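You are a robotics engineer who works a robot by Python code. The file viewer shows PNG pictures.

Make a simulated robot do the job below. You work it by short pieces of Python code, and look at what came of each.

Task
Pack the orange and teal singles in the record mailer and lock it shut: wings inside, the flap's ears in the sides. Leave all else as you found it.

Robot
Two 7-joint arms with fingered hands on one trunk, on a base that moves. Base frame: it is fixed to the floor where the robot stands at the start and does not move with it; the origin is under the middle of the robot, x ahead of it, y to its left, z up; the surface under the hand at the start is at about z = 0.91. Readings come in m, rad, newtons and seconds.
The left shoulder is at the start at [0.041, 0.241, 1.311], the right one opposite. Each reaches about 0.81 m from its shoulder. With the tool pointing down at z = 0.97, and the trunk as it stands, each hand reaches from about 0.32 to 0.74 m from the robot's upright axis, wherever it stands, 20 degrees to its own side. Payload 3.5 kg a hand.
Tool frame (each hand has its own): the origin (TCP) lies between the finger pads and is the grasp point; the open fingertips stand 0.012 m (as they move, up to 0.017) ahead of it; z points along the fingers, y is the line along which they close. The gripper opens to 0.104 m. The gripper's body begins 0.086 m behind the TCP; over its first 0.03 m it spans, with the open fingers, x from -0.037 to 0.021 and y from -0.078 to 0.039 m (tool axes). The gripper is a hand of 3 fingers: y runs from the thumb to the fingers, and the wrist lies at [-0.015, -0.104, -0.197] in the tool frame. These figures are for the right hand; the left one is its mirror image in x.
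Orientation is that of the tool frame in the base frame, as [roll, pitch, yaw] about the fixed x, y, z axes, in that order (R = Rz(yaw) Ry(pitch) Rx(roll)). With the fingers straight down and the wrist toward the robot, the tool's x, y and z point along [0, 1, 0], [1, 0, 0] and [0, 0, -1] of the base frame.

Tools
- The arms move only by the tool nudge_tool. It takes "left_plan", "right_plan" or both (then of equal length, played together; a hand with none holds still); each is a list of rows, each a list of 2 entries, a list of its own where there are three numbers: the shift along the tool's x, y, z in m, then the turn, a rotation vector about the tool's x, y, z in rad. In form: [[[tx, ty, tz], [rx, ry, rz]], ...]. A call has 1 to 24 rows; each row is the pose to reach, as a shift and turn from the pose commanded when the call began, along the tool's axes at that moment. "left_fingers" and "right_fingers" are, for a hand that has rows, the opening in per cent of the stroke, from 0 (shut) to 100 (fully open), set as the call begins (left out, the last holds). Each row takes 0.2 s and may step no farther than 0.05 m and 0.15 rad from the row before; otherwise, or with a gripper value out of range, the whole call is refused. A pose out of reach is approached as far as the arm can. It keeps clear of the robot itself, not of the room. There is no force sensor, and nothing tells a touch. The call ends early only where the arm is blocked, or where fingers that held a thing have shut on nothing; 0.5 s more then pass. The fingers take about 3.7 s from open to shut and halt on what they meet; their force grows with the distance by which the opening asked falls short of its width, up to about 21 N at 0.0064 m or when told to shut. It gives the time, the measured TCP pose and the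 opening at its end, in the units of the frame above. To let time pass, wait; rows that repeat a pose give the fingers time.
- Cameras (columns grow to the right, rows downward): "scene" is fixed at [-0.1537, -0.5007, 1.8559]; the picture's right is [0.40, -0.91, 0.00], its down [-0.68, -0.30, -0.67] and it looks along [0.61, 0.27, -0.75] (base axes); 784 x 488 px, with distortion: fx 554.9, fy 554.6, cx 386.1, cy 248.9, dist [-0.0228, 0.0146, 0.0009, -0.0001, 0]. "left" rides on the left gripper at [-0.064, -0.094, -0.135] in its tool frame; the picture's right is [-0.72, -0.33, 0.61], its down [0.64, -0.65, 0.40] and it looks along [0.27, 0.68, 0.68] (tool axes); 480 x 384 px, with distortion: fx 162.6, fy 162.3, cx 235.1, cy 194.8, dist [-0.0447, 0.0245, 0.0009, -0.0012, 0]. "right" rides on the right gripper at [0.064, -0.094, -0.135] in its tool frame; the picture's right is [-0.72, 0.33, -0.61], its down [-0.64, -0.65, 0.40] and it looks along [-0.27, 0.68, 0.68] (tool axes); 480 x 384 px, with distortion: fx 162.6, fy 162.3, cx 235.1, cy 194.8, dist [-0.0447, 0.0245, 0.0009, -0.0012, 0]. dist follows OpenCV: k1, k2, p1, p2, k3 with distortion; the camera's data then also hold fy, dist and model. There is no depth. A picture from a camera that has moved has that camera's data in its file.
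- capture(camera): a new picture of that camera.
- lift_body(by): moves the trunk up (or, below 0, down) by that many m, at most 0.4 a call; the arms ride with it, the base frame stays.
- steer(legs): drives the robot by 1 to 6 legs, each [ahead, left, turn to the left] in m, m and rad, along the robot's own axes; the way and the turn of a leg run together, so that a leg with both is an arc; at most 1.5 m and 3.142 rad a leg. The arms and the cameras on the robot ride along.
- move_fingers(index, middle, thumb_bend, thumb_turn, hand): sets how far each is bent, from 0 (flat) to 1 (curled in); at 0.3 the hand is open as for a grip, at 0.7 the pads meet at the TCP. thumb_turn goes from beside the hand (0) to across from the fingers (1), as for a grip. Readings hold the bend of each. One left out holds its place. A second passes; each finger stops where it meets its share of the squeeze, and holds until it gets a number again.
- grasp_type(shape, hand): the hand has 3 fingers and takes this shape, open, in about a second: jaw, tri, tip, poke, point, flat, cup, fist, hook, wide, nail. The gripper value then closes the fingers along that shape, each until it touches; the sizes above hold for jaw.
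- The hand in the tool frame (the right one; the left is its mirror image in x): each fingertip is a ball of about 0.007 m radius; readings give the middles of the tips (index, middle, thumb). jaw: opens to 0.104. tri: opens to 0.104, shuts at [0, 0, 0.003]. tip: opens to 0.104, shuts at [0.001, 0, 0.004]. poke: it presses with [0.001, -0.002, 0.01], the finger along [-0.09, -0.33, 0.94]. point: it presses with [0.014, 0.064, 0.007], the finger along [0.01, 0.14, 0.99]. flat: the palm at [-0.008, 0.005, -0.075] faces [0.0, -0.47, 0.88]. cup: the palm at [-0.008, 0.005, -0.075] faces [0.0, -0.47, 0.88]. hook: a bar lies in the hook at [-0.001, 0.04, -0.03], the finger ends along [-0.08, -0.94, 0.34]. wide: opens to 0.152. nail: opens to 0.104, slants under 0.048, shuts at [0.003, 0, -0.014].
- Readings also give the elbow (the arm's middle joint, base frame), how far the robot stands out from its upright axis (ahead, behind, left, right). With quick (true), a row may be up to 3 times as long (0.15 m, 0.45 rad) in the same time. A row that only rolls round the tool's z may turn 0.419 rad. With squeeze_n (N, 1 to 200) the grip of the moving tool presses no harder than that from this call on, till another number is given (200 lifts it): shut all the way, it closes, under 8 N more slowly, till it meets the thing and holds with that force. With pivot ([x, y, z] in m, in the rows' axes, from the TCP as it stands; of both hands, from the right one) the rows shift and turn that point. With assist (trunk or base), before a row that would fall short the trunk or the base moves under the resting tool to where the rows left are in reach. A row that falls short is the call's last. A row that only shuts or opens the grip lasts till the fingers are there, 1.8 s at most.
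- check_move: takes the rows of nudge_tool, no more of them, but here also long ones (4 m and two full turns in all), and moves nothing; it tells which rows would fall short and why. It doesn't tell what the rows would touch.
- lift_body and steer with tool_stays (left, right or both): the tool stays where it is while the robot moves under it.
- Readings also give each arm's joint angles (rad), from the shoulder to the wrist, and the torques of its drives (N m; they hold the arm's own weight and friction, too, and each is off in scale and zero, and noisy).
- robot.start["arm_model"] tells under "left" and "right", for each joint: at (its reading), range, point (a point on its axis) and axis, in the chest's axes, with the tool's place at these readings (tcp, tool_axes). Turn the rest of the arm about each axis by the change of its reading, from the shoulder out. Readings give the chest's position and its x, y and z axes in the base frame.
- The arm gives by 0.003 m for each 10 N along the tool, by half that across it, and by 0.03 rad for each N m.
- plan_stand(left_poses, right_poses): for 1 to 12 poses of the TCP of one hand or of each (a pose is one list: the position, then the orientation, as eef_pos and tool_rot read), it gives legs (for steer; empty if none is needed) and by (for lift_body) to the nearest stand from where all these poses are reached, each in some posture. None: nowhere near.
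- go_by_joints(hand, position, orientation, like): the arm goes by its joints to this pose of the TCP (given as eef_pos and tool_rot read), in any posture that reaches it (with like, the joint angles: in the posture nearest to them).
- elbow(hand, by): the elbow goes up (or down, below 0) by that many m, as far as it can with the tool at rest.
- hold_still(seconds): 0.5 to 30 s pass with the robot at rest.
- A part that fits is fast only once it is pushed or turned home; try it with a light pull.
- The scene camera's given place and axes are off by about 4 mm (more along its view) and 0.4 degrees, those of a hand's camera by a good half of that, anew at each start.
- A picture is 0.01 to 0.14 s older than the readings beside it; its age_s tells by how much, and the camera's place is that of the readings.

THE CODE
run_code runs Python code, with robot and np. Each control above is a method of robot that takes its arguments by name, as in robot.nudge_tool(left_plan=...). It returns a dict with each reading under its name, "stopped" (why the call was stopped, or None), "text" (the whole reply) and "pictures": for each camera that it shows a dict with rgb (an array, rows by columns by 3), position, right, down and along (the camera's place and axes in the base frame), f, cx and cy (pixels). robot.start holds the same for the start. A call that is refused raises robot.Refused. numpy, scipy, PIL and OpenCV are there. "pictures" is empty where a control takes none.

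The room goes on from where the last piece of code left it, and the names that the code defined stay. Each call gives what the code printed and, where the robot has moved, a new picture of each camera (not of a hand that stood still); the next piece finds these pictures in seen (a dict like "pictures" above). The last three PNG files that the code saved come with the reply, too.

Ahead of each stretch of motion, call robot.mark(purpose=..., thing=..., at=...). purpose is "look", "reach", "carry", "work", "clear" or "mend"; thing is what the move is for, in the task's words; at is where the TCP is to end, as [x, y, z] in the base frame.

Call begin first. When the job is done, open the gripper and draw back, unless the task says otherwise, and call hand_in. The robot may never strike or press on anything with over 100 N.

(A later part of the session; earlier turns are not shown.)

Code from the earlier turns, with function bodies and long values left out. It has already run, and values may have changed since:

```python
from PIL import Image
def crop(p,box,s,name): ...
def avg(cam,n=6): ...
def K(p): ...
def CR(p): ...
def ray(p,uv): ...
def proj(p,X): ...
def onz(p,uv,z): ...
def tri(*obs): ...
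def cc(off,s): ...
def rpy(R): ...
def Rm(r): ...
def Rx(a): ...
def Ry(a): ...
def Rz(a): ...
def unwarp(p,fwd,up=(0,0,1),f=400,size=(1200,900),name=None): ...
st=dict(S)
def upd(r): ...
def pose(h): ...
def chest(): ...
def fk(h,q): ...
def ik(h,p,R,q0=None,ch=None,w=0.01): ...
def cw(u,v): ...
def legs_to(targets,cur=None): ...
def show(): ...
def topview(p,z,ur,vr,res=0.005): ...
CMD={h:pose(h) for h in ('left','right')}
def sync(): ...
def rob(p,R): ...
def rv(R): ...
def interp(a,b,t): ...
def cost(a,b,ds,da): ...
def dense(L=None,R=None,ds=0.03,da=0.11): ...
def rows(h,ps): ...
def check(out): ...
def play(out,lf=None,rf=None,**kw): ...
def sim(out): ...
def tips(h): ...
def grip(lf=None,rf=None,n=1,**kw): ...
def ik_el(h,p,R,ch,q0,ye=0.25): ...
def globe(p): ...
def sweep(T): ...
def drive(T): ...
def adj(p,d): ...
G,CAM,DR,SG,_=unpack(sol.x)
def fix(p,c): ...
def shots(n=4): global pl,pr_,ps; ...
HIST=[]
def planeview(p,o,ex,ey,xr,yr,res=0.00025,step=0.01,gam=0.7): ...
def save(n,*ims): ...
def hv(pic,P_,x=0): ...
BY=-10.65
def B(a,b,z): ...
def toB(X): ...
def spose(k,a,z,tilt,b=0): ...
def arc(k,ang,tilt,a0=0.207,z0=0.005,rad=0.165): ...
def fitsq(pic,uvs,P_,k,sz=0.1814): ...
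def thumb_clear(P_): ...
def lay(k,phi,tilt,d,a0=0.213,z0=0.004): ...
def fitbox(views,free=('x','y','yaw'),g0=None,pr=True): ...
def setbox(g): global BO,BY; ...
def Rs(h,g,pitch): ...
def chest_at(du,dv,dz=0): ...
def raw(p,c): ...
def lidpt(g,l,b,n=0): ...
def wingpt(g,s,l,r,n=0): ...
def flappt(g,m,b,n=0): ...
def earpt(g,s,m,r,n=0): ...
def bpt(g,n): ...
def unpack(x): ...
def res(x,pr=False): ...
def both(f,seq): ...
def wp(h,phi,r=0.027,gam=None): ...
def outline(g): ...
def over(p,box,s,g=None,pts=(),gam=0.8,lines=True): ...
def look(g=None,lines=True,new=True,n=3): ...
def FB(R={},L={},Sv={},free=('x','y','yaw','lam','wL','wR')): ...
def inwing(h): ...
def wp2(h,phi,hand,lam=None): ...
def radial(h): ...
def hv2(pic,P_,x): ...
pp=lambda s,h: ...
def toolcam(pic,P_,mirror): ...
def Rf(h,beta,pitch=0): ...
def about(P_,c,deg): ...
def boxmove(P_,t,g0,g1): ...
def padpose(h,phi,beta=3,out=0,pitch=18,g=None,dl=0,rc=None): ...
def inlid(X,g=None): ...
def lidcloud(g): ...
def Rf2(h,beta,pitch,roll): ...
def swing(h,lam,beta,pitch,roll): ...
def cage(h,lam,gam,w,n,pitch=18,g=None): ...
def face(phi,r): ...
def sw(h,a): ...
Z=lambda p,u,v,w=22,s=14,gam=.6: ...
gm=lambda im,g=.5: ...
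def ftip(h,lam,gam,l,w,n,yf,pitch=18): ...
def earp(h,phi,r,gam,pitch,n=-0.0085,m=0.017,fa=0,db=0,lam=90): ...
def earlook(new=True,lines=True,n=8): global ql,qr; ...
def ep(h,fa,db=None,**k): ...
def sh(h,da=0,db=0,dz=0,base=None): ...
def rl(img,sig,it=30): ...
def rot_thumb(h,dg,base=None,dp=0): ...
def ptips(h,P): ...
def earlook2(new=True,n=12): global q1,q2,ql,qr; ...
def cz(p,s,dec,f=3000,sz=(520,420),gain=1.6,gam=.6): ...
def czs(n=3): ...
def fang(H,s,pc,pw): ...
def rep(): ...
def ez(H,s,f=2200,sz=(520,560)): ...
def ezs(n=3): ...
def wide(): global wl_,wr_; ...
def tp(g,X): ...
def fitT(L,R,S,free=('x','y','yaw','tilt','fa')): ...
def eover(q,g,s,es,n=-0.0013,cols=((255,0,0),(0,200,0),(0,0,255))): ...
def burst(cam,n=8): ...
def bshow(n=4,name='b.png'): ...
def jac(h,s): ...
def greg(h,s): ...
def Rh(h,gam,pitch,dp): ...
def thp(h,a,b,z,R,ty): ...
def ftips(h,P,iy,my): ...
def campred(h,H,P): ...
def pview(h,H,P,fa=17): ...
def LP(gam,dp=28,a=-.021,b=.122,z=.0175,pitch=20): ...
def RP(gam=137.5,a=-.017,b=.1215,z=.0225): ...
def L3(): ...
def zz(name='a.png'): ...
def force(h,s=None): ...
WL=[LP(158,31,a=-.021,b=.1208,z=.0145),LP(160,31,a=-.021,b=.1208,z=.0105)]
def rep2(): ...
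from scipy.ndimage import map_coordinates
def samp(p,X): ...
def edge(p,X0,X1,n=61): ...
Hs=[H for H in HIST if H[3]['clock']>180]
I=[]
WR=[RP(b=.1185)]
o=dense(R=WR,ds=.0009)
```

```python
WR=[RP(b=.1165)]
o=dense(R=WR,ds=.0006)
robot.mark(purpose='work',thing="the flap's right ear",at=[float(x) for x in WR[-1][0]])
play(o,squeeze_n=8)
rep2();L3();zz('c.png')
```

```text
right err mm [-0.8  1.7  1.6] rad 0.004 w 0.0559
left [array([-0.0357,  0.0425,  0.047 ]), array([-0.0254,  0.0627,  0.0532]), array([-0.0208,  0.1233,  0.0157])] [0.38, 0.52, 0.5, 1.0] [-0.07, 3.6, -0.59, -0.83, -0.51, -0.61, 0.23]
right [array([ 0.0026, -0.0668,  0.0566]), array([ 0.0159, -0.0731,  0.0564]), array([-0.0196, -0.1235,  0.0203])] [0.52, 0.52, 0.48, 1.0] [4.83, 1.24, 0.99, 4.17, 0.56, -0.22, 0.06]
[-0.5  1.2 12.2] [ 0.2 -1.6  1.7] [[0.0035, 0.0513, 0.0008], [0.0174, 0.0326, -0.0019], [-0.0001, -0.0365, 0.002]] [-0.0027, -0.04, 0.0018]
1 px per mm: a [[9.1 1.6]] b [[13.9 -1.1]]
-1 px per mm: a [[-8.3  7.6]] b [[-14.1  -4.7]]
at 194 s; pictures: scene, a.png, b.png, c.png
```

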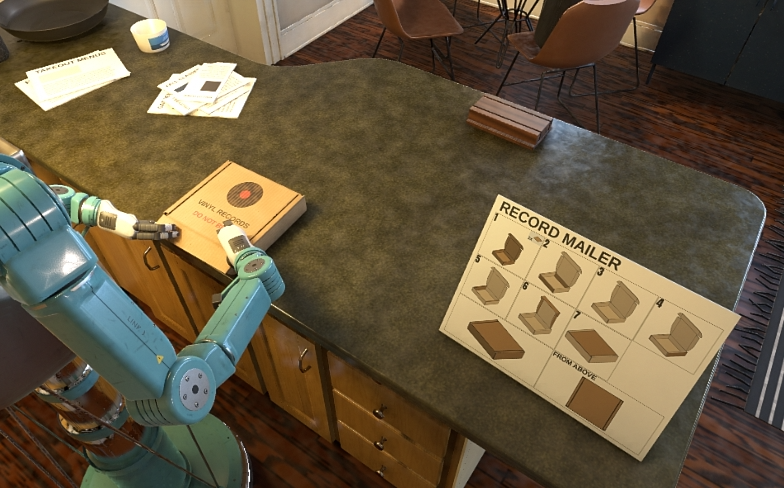

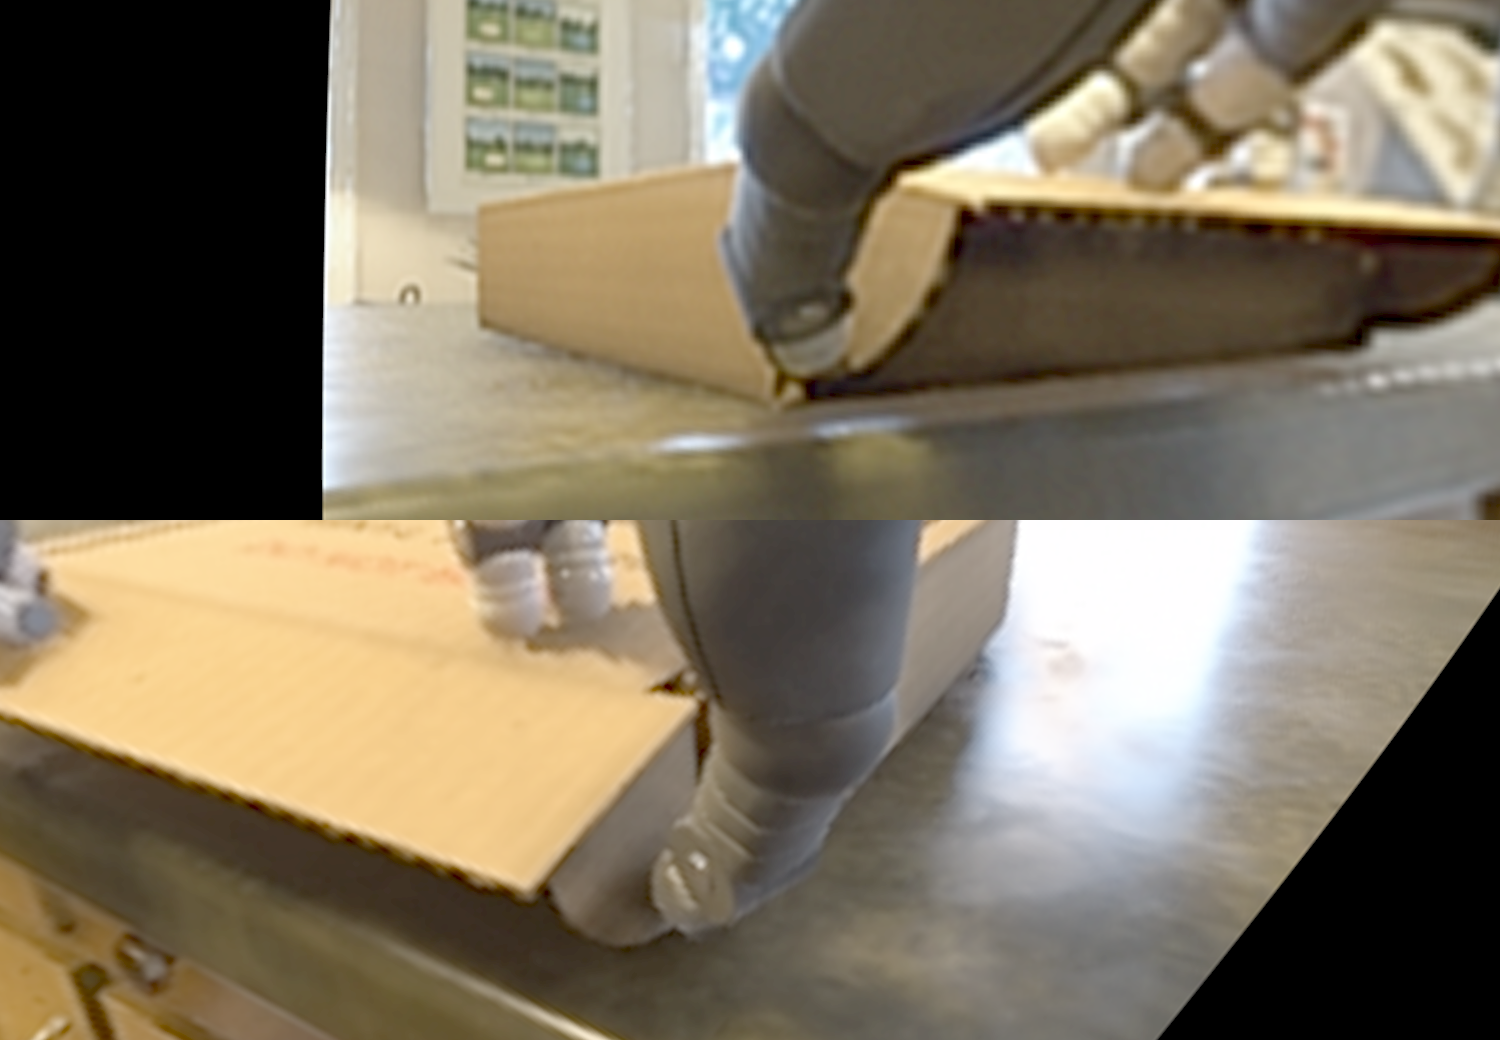

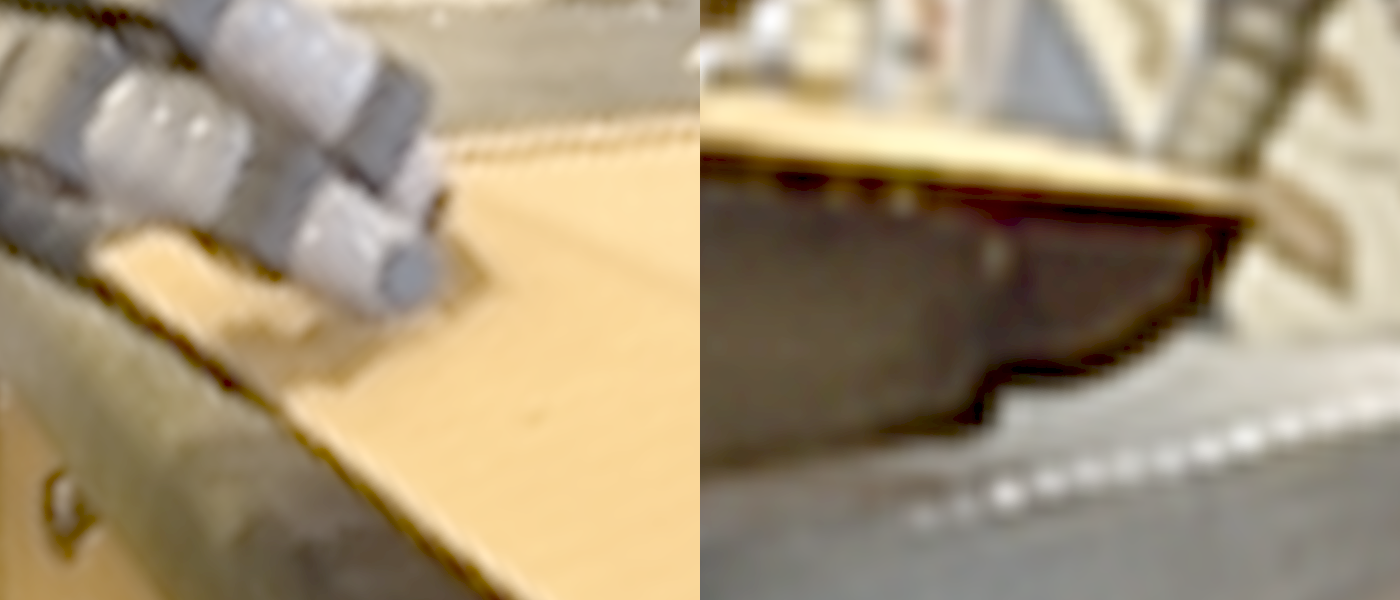

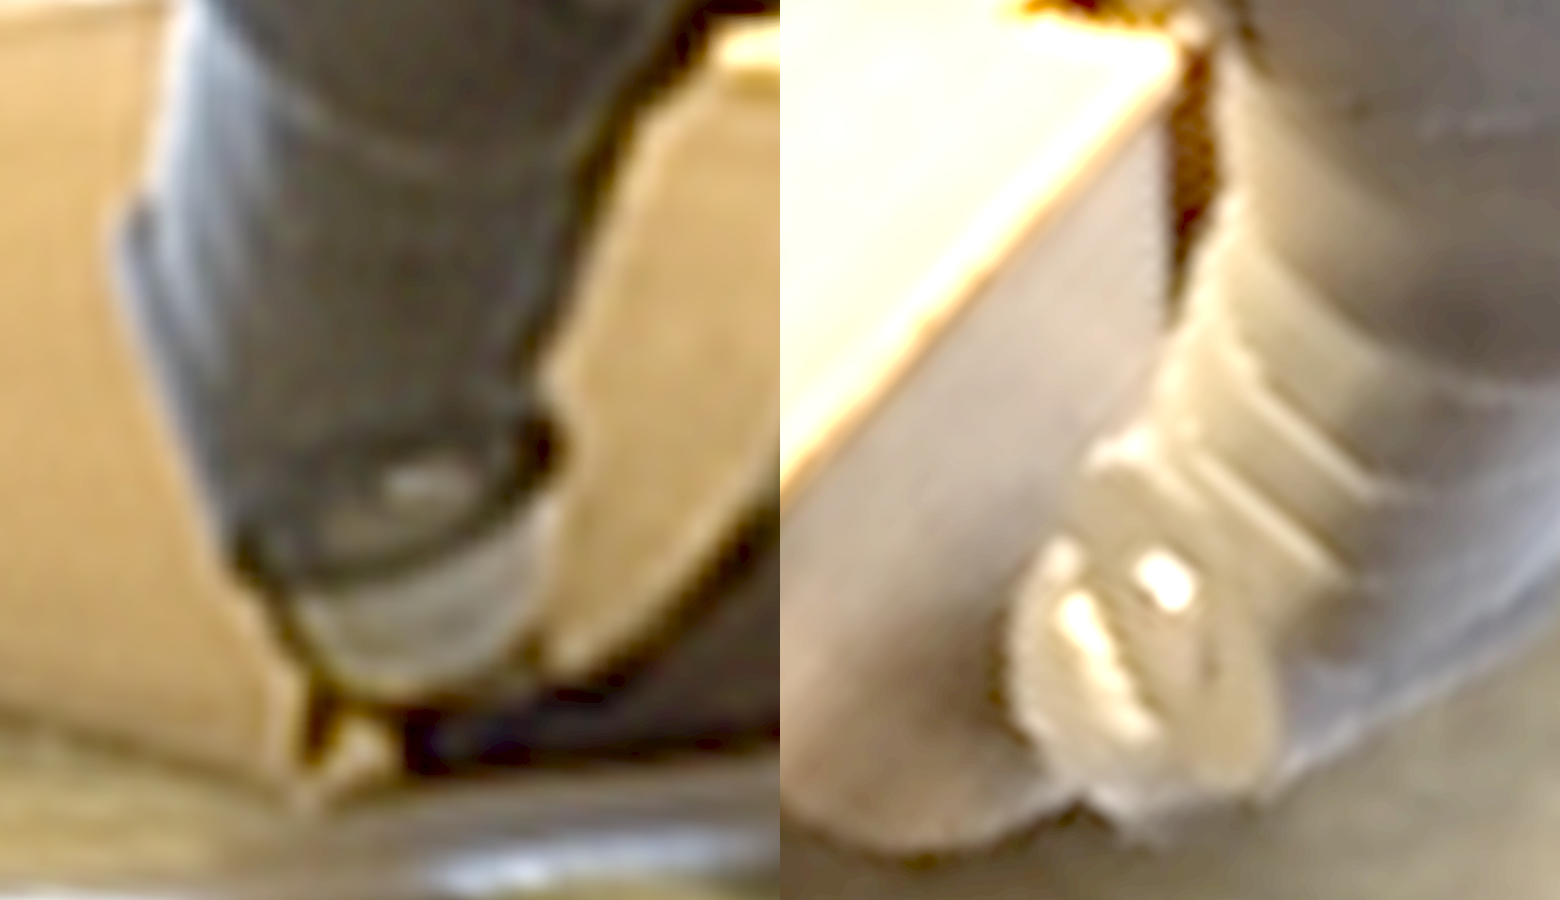

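```python
Hs=[H for H in HIST if H[3]['clock']>178]
def rq(H): 
    p=H[1];return unwarp(p,B(-0.006,-.117,.026)-p['position'],f=3000,size=(260,1000))
I=[]
for H in Hs:
    q=rq(H);I.append((255*np.clip(q['rgb']/255*2.2,0,1)**.55).astype(np.uint8))
print([H[3]['clock'] for H in Hs])
Image.fromarray(np.hstack(I[:5])).save('a.png');Image.fromarray(np.hstack(I[5:])).save('b.png')
```

```text
[178.6, 180.9, 182.8, 184.7, 185.9, 188.1, 190.2, 191.4, 192.6, 193.7]
at 194 s; pictures: a.png, b.png
```

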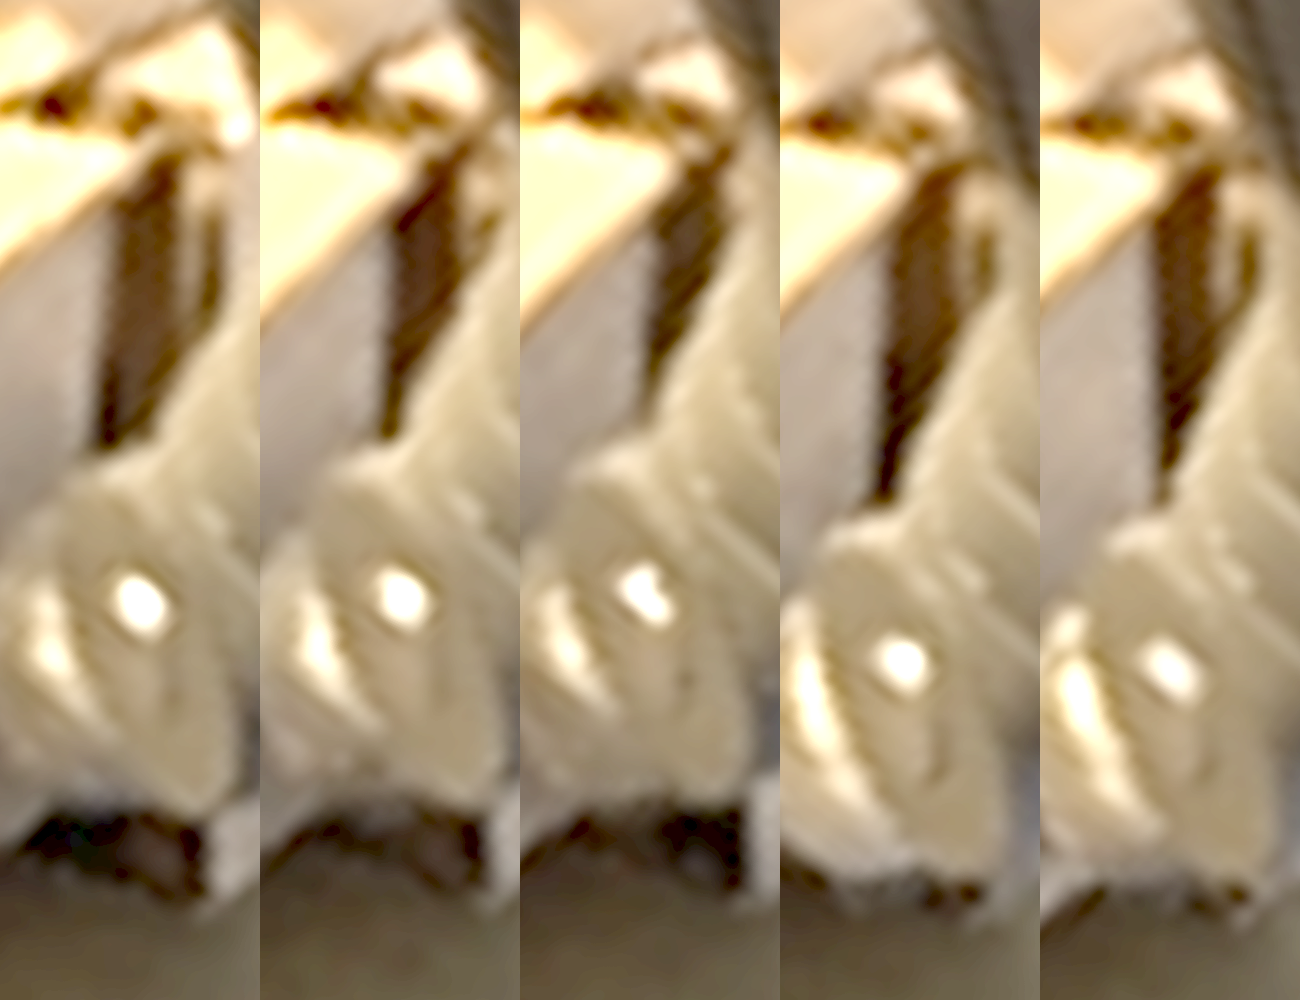

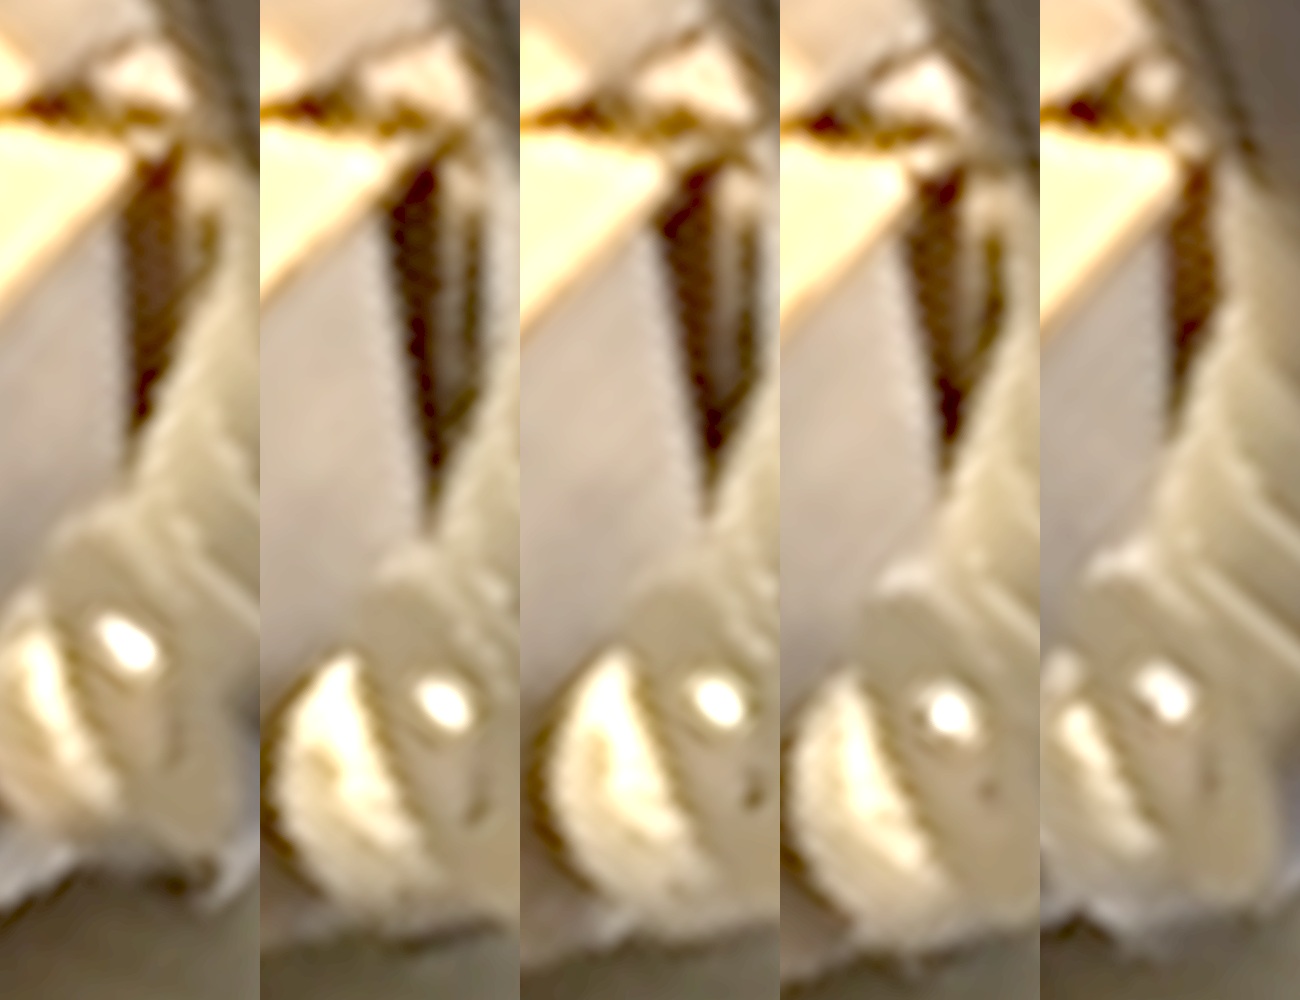

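```python
WR=[RP(b=.1205)]
o=dense(R=WR,ds=.001)
robot.mark(purpose='work',thing="the flap's right ear",at=[float(x) for x in WR[-1][0]])
play(o,squeeze_n=1)
def strips(n=5,name='b.png'):
    Image.fromarray(np.hstack([(255*np.clip(rq(H)['rgb']/255*2.2,0,1)**.55).astype(np.uint8) for H in HIST[-n:]])).save(name)
rep2();L3();strips();zz('c.png')
```

```text
right err mm [-0.7  1.3  1.3] rad 0.004 w 0.0555
left [array([-0.0365,  0.0427,  0.0472]), array([-0.0255,  0.0627,  0.0529]), array([-0.0208,  0.1233,  0.0155])] [0.38, 0.52, 0.5, 1.0] [0.05, 3.73, -0.12, -0.73, -0.42, -0.54, 0.2]
right [array([ 0.0026, -0.0712,  0.0563]), array([ 0.0167, -0.0772,  0.0577]), array([-0.0196, -0.1271,  0.0204])] [0.52, 0.51, 0.48, 1.0] [5.14, 3.46, 2.21, 3.92, 0.43, 0.01, -0.07]
[ 0.   0.1 10.8] [1.  2.8 0. ] [[0.0034, 0.0514, -0.0003], [0.0174, 0.0326, -0.0019], [-0.0001, -0.0365, 0.002]] [-0.0022, -0.0393, 0.0017]
1 px per mm: a [[9.1 1.4]] b [[14.1 -1. ]]
-1 px per mm: a [[-8.5  7.5]] b [[-13.9  -4.8]]
at 195 s; pictures: scene, a.png, b.png, c.png
```

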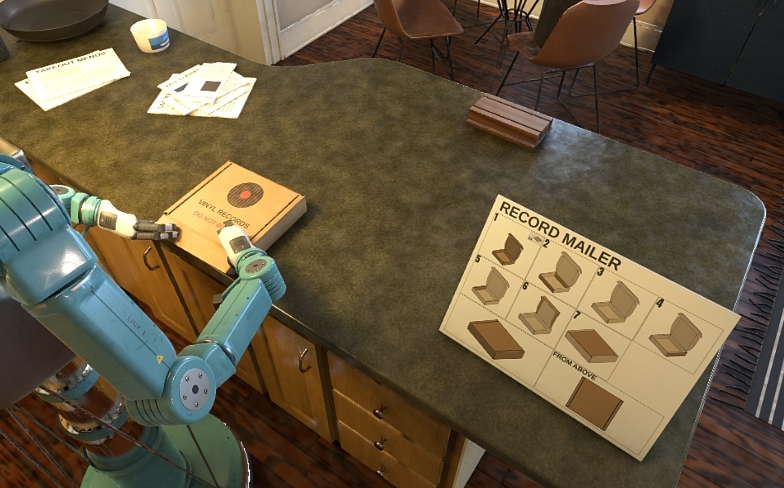

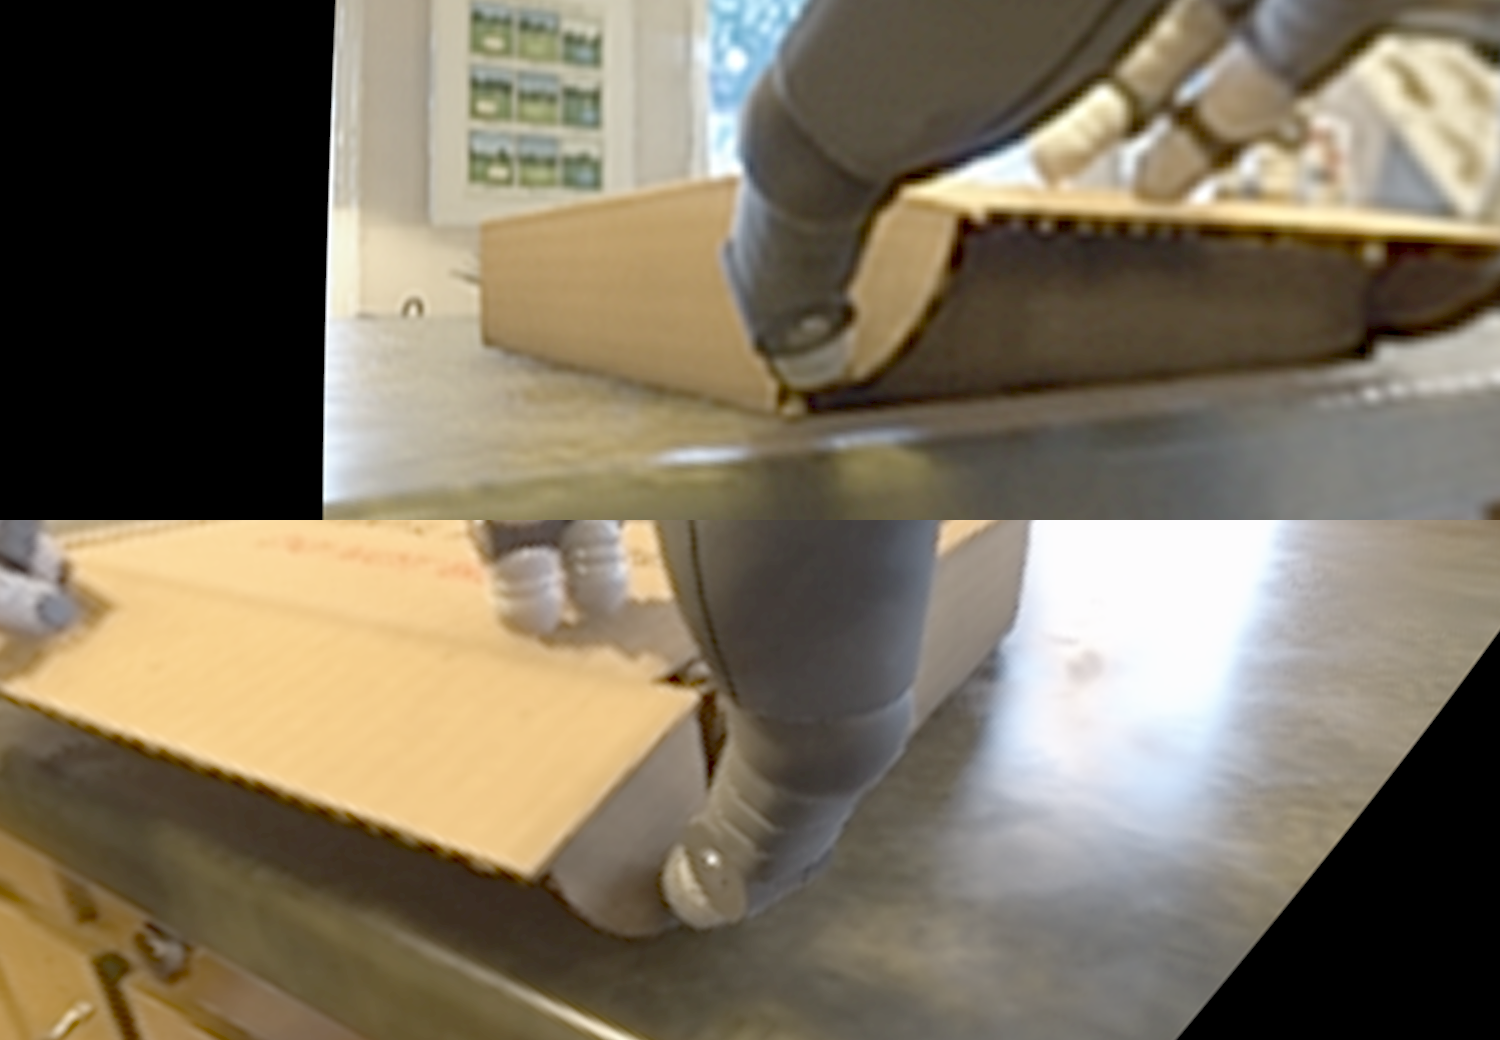

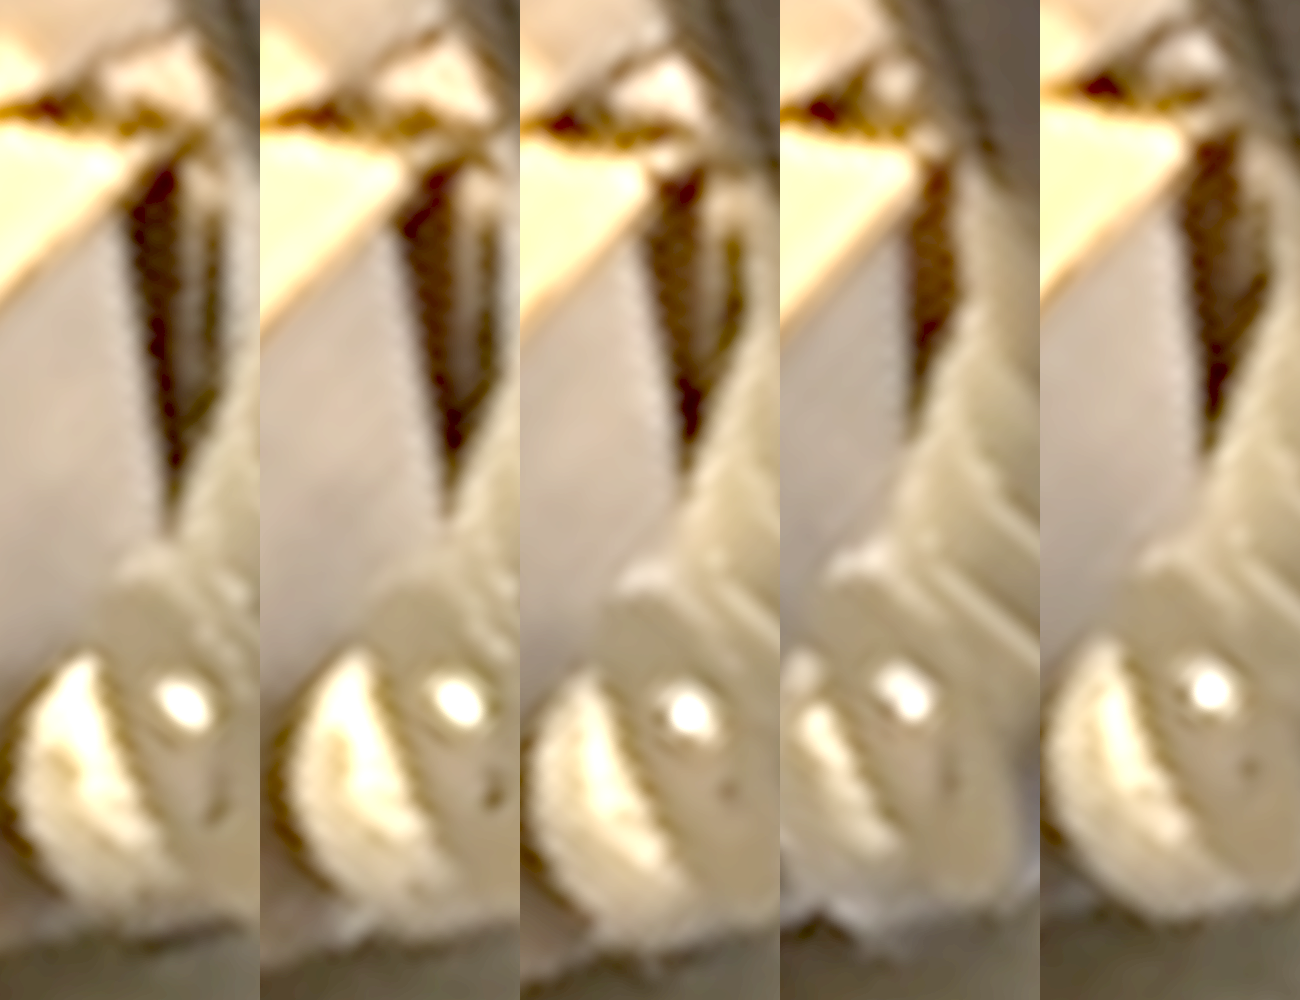

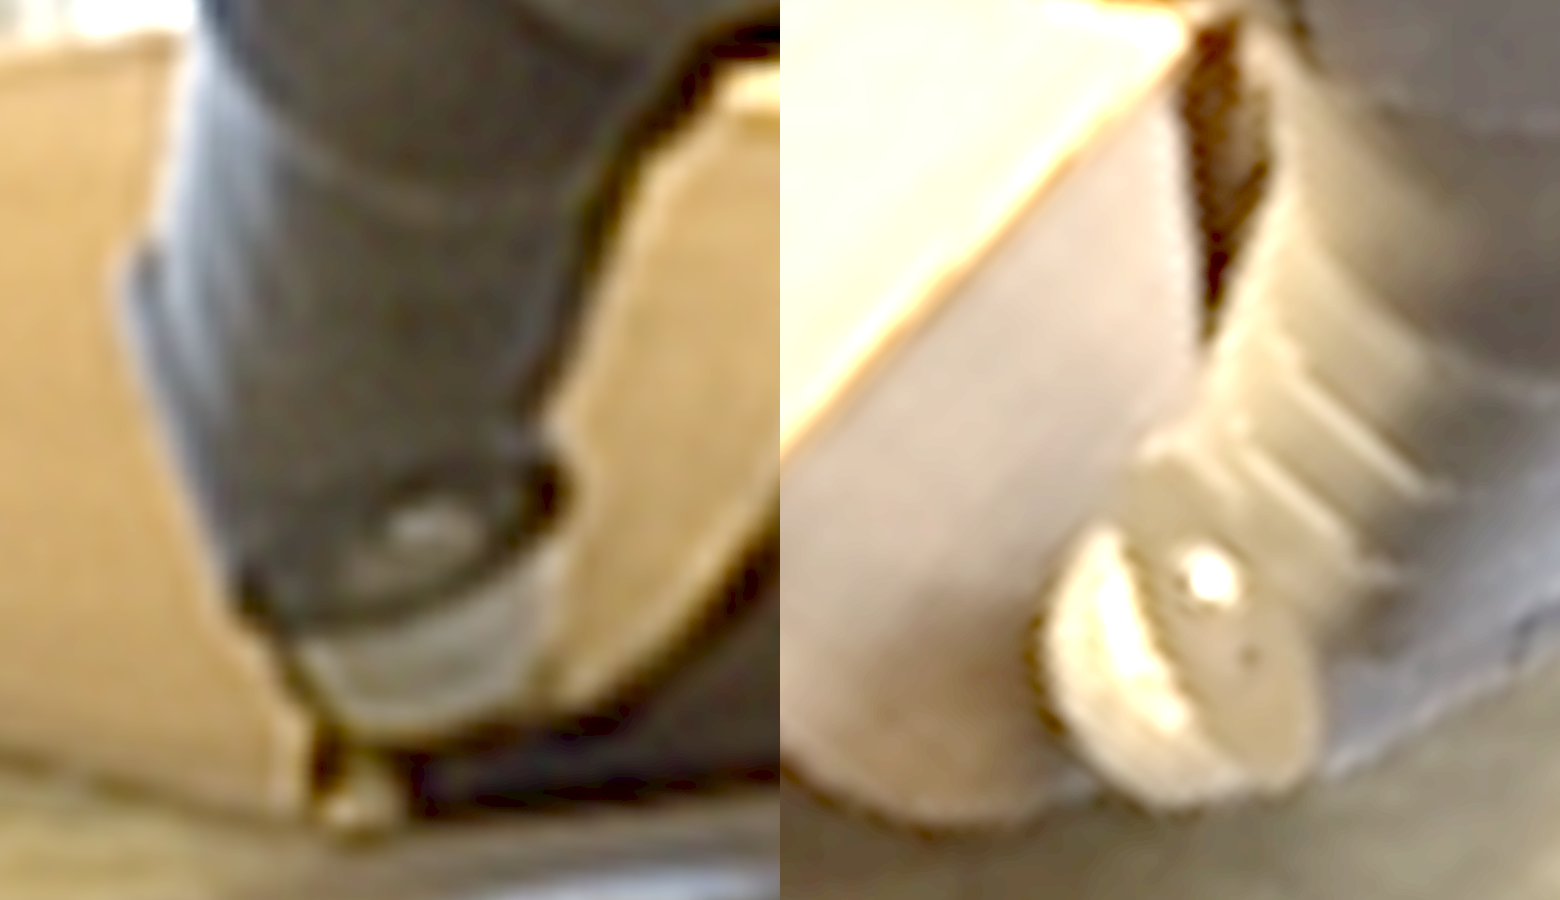

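```python
WL=[LP(162,31,a=-.0215,b=.1208,z=.0075)]
o=dense(L=WL,ds=.0015,da=.02)
robot.mark(purpose='work',thing="the flap's ears",at=[float(x) for x in WL[-1][0]])
play(o)
rep2();L3();strips();zz('c.png')
```

```text
left err mm [-0.7 -0.6  8.4] rad 0.034 w 0.0718
left [array([-0.0364,  0.0418,  0.0443]), array([-0.0261,  0.062 ,  0.0519]), array([-0.022 ,  0.1233,  0.0145])] [0.38, 0.52, 0.5, 1.0] [0.41, 3.47, 0.0, -1.18, -0.37, -0.76, 0.2]
right [array([ 0.0027, -0.0715,  0.0561]), array([ 0.0167, -0.0776,  0.0576]), array([-0.0197, -0.1274,  0.0202])] [0.52, 0.51, 0.48, 1.0] [4.76, 2.41, 1.99, 4.4, 0.57, -0.06, -0.02]
[-2.   1.3 12.7] [ 0.9  1.3 -0.1] [[0.0034, 0.0514, -0.0003], [0.0183, 0.0328, -0.0032], [-0.0001, -0.0365, 0.002]] [-0.0022, -0.0393, 0.0017]
1 px per mm: a [[8.9 1.7]] b [[14.1 -1.1]]
-1 px per mm: a [[-8.5  7.5]] b [[-13.9  -4.8]]
at 196 s; pictures: scene, a.png, b.png, c.png
```

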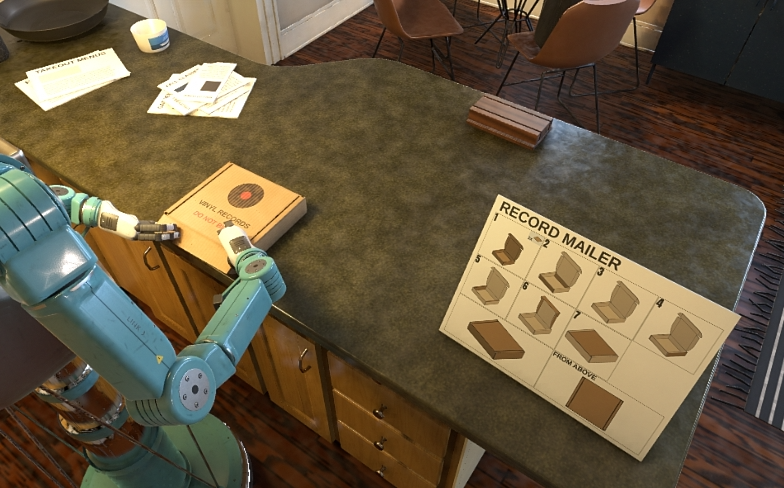

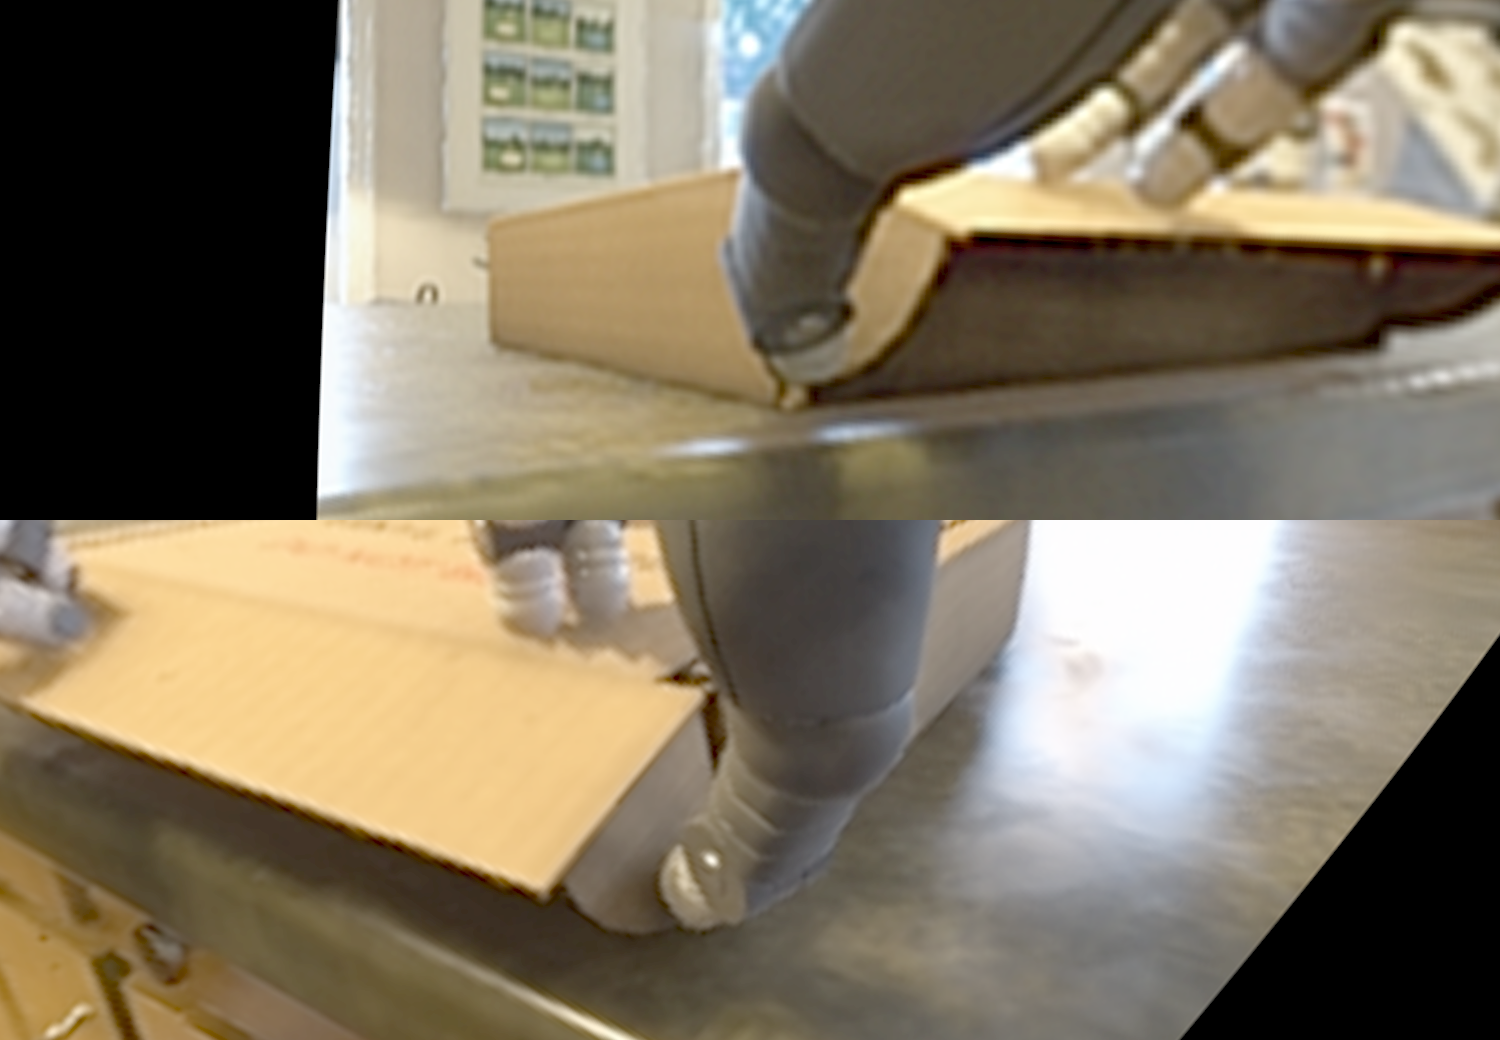

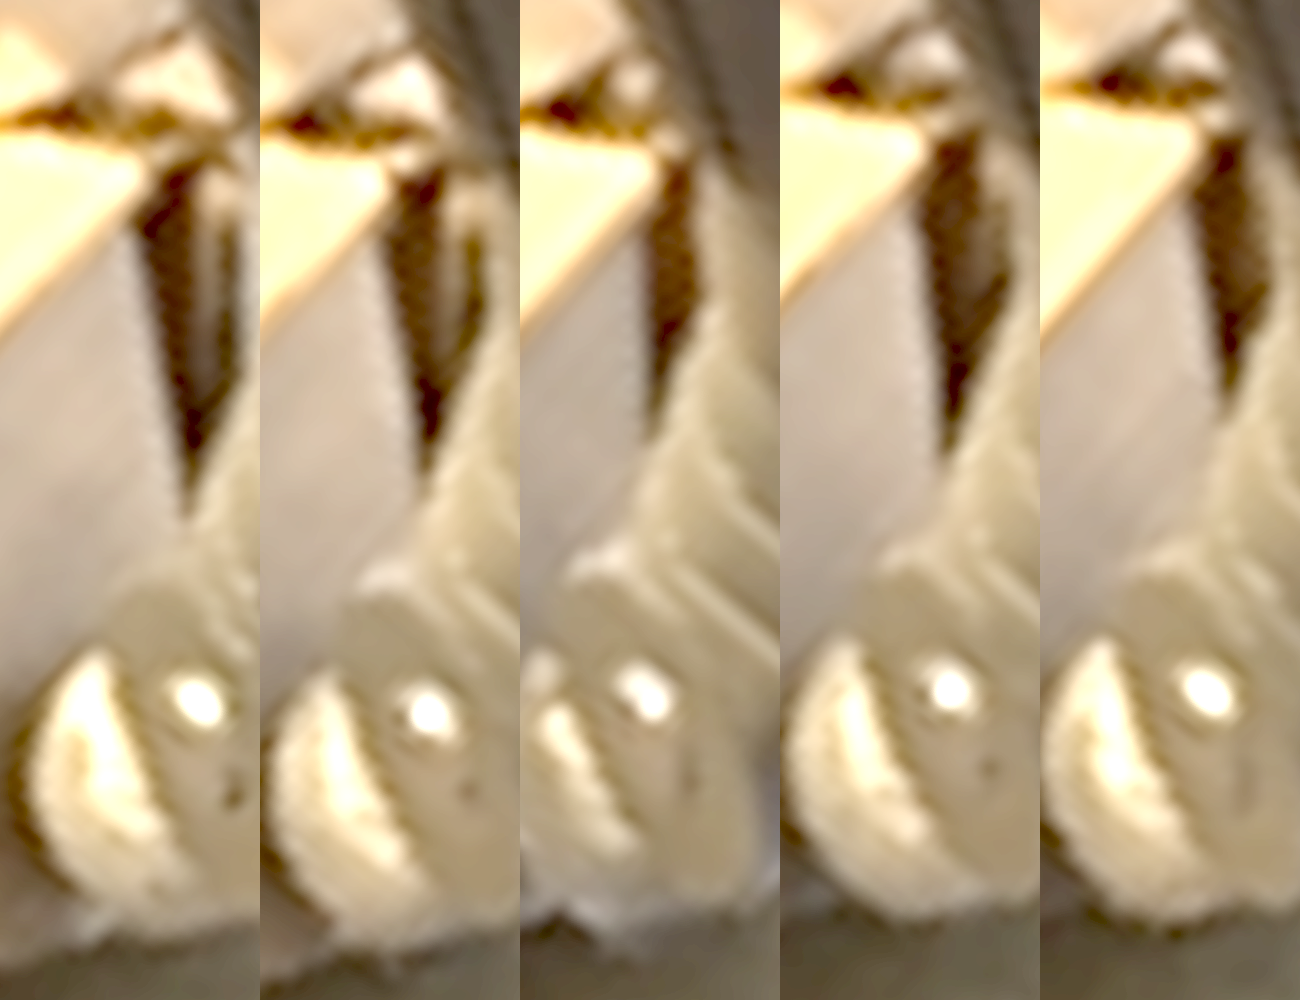

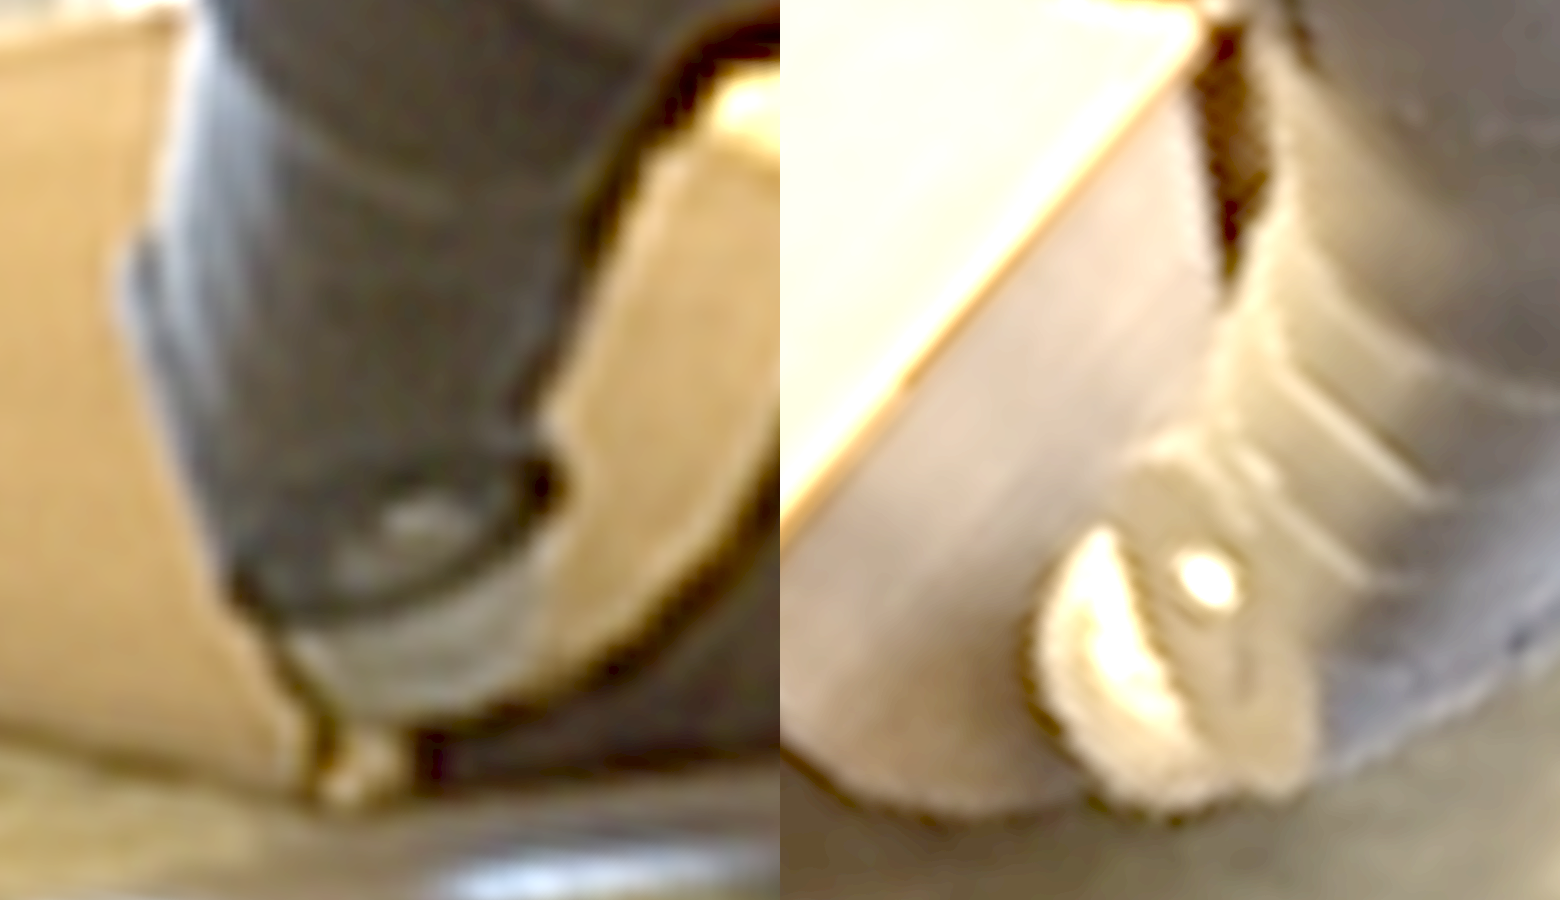

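```python
IT=np.array([-.006,.05,.002])
def LI(gam,dp,a,b,z,pitch=20):
    R=Rh('left',gam,pitch,dp);return B(a,b,z)-R@IT,R
print(toB(CMD['left'][0]+CMD['left'][1]@IT))
WL=[LI(171,31,-.039,.040,.020)]
print(toB(WL[0][0]+WL[0][1]@[0,-.0365,.002]))
assert toB(CMD['left'][0]+CMD['left'][1]@IT)[2]>.024
o=dense(L=WL,ds=.003,da=.035);assert check(o)
robot.mark(purpose='work',thing="the flap",at=[float(x) for x in WL[-1][0]])
play(o)
rep2();L3();save('b.png',over(ps,(130,140,320,300),5,lines=False))
```

```text
[-0.0393  0.0415  0.0255]
[-0.0282  0.1258  0.013 ]
5 rows; every row is in reach
left fingertips at the last pose, as now bent (base frame): [[0.418, 0.258, 0.94], [0.43, 0.275, 0.95], [0.438, 0.341, 0.923]]
left err mm [-0.1 -2.1  5.9] rad 0.023 w 0.0756
left [array([-0.0374,  0.0344,  0.0376]), array([-0.0272,  0.0571,  0.0463]), array([-0.0277,  0.1235,  0.0182])] [0.35, 0.53, 0.5, 1.0] [3.07, 4.5, 1.02, 0.08, 0.27, -0.42, 0.03]
right [array([ 0.0028, -0.0716,  0.0562]), array([ 0.0169, -0.0776,  0.0576]), array([-0.0191, -0.1274,  0.0204])] [0.52, 0.51, 0.49, 1.0] [4.8, 2.64, 2.19, 4.3, 0.53, 0.07, -0.07]
[-1.2 -0.6  7.8] [0.5 1.7 0. ] [[0.0033, 0.055, -0.0026], [0.0179, 0.033, -0.0037], [-0.0001, -0.0365, 0.002]] [-0.0025, -0.039, 0.0016]
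at 197 s; pictures: scene, left, a.png, c.png, b.png
```

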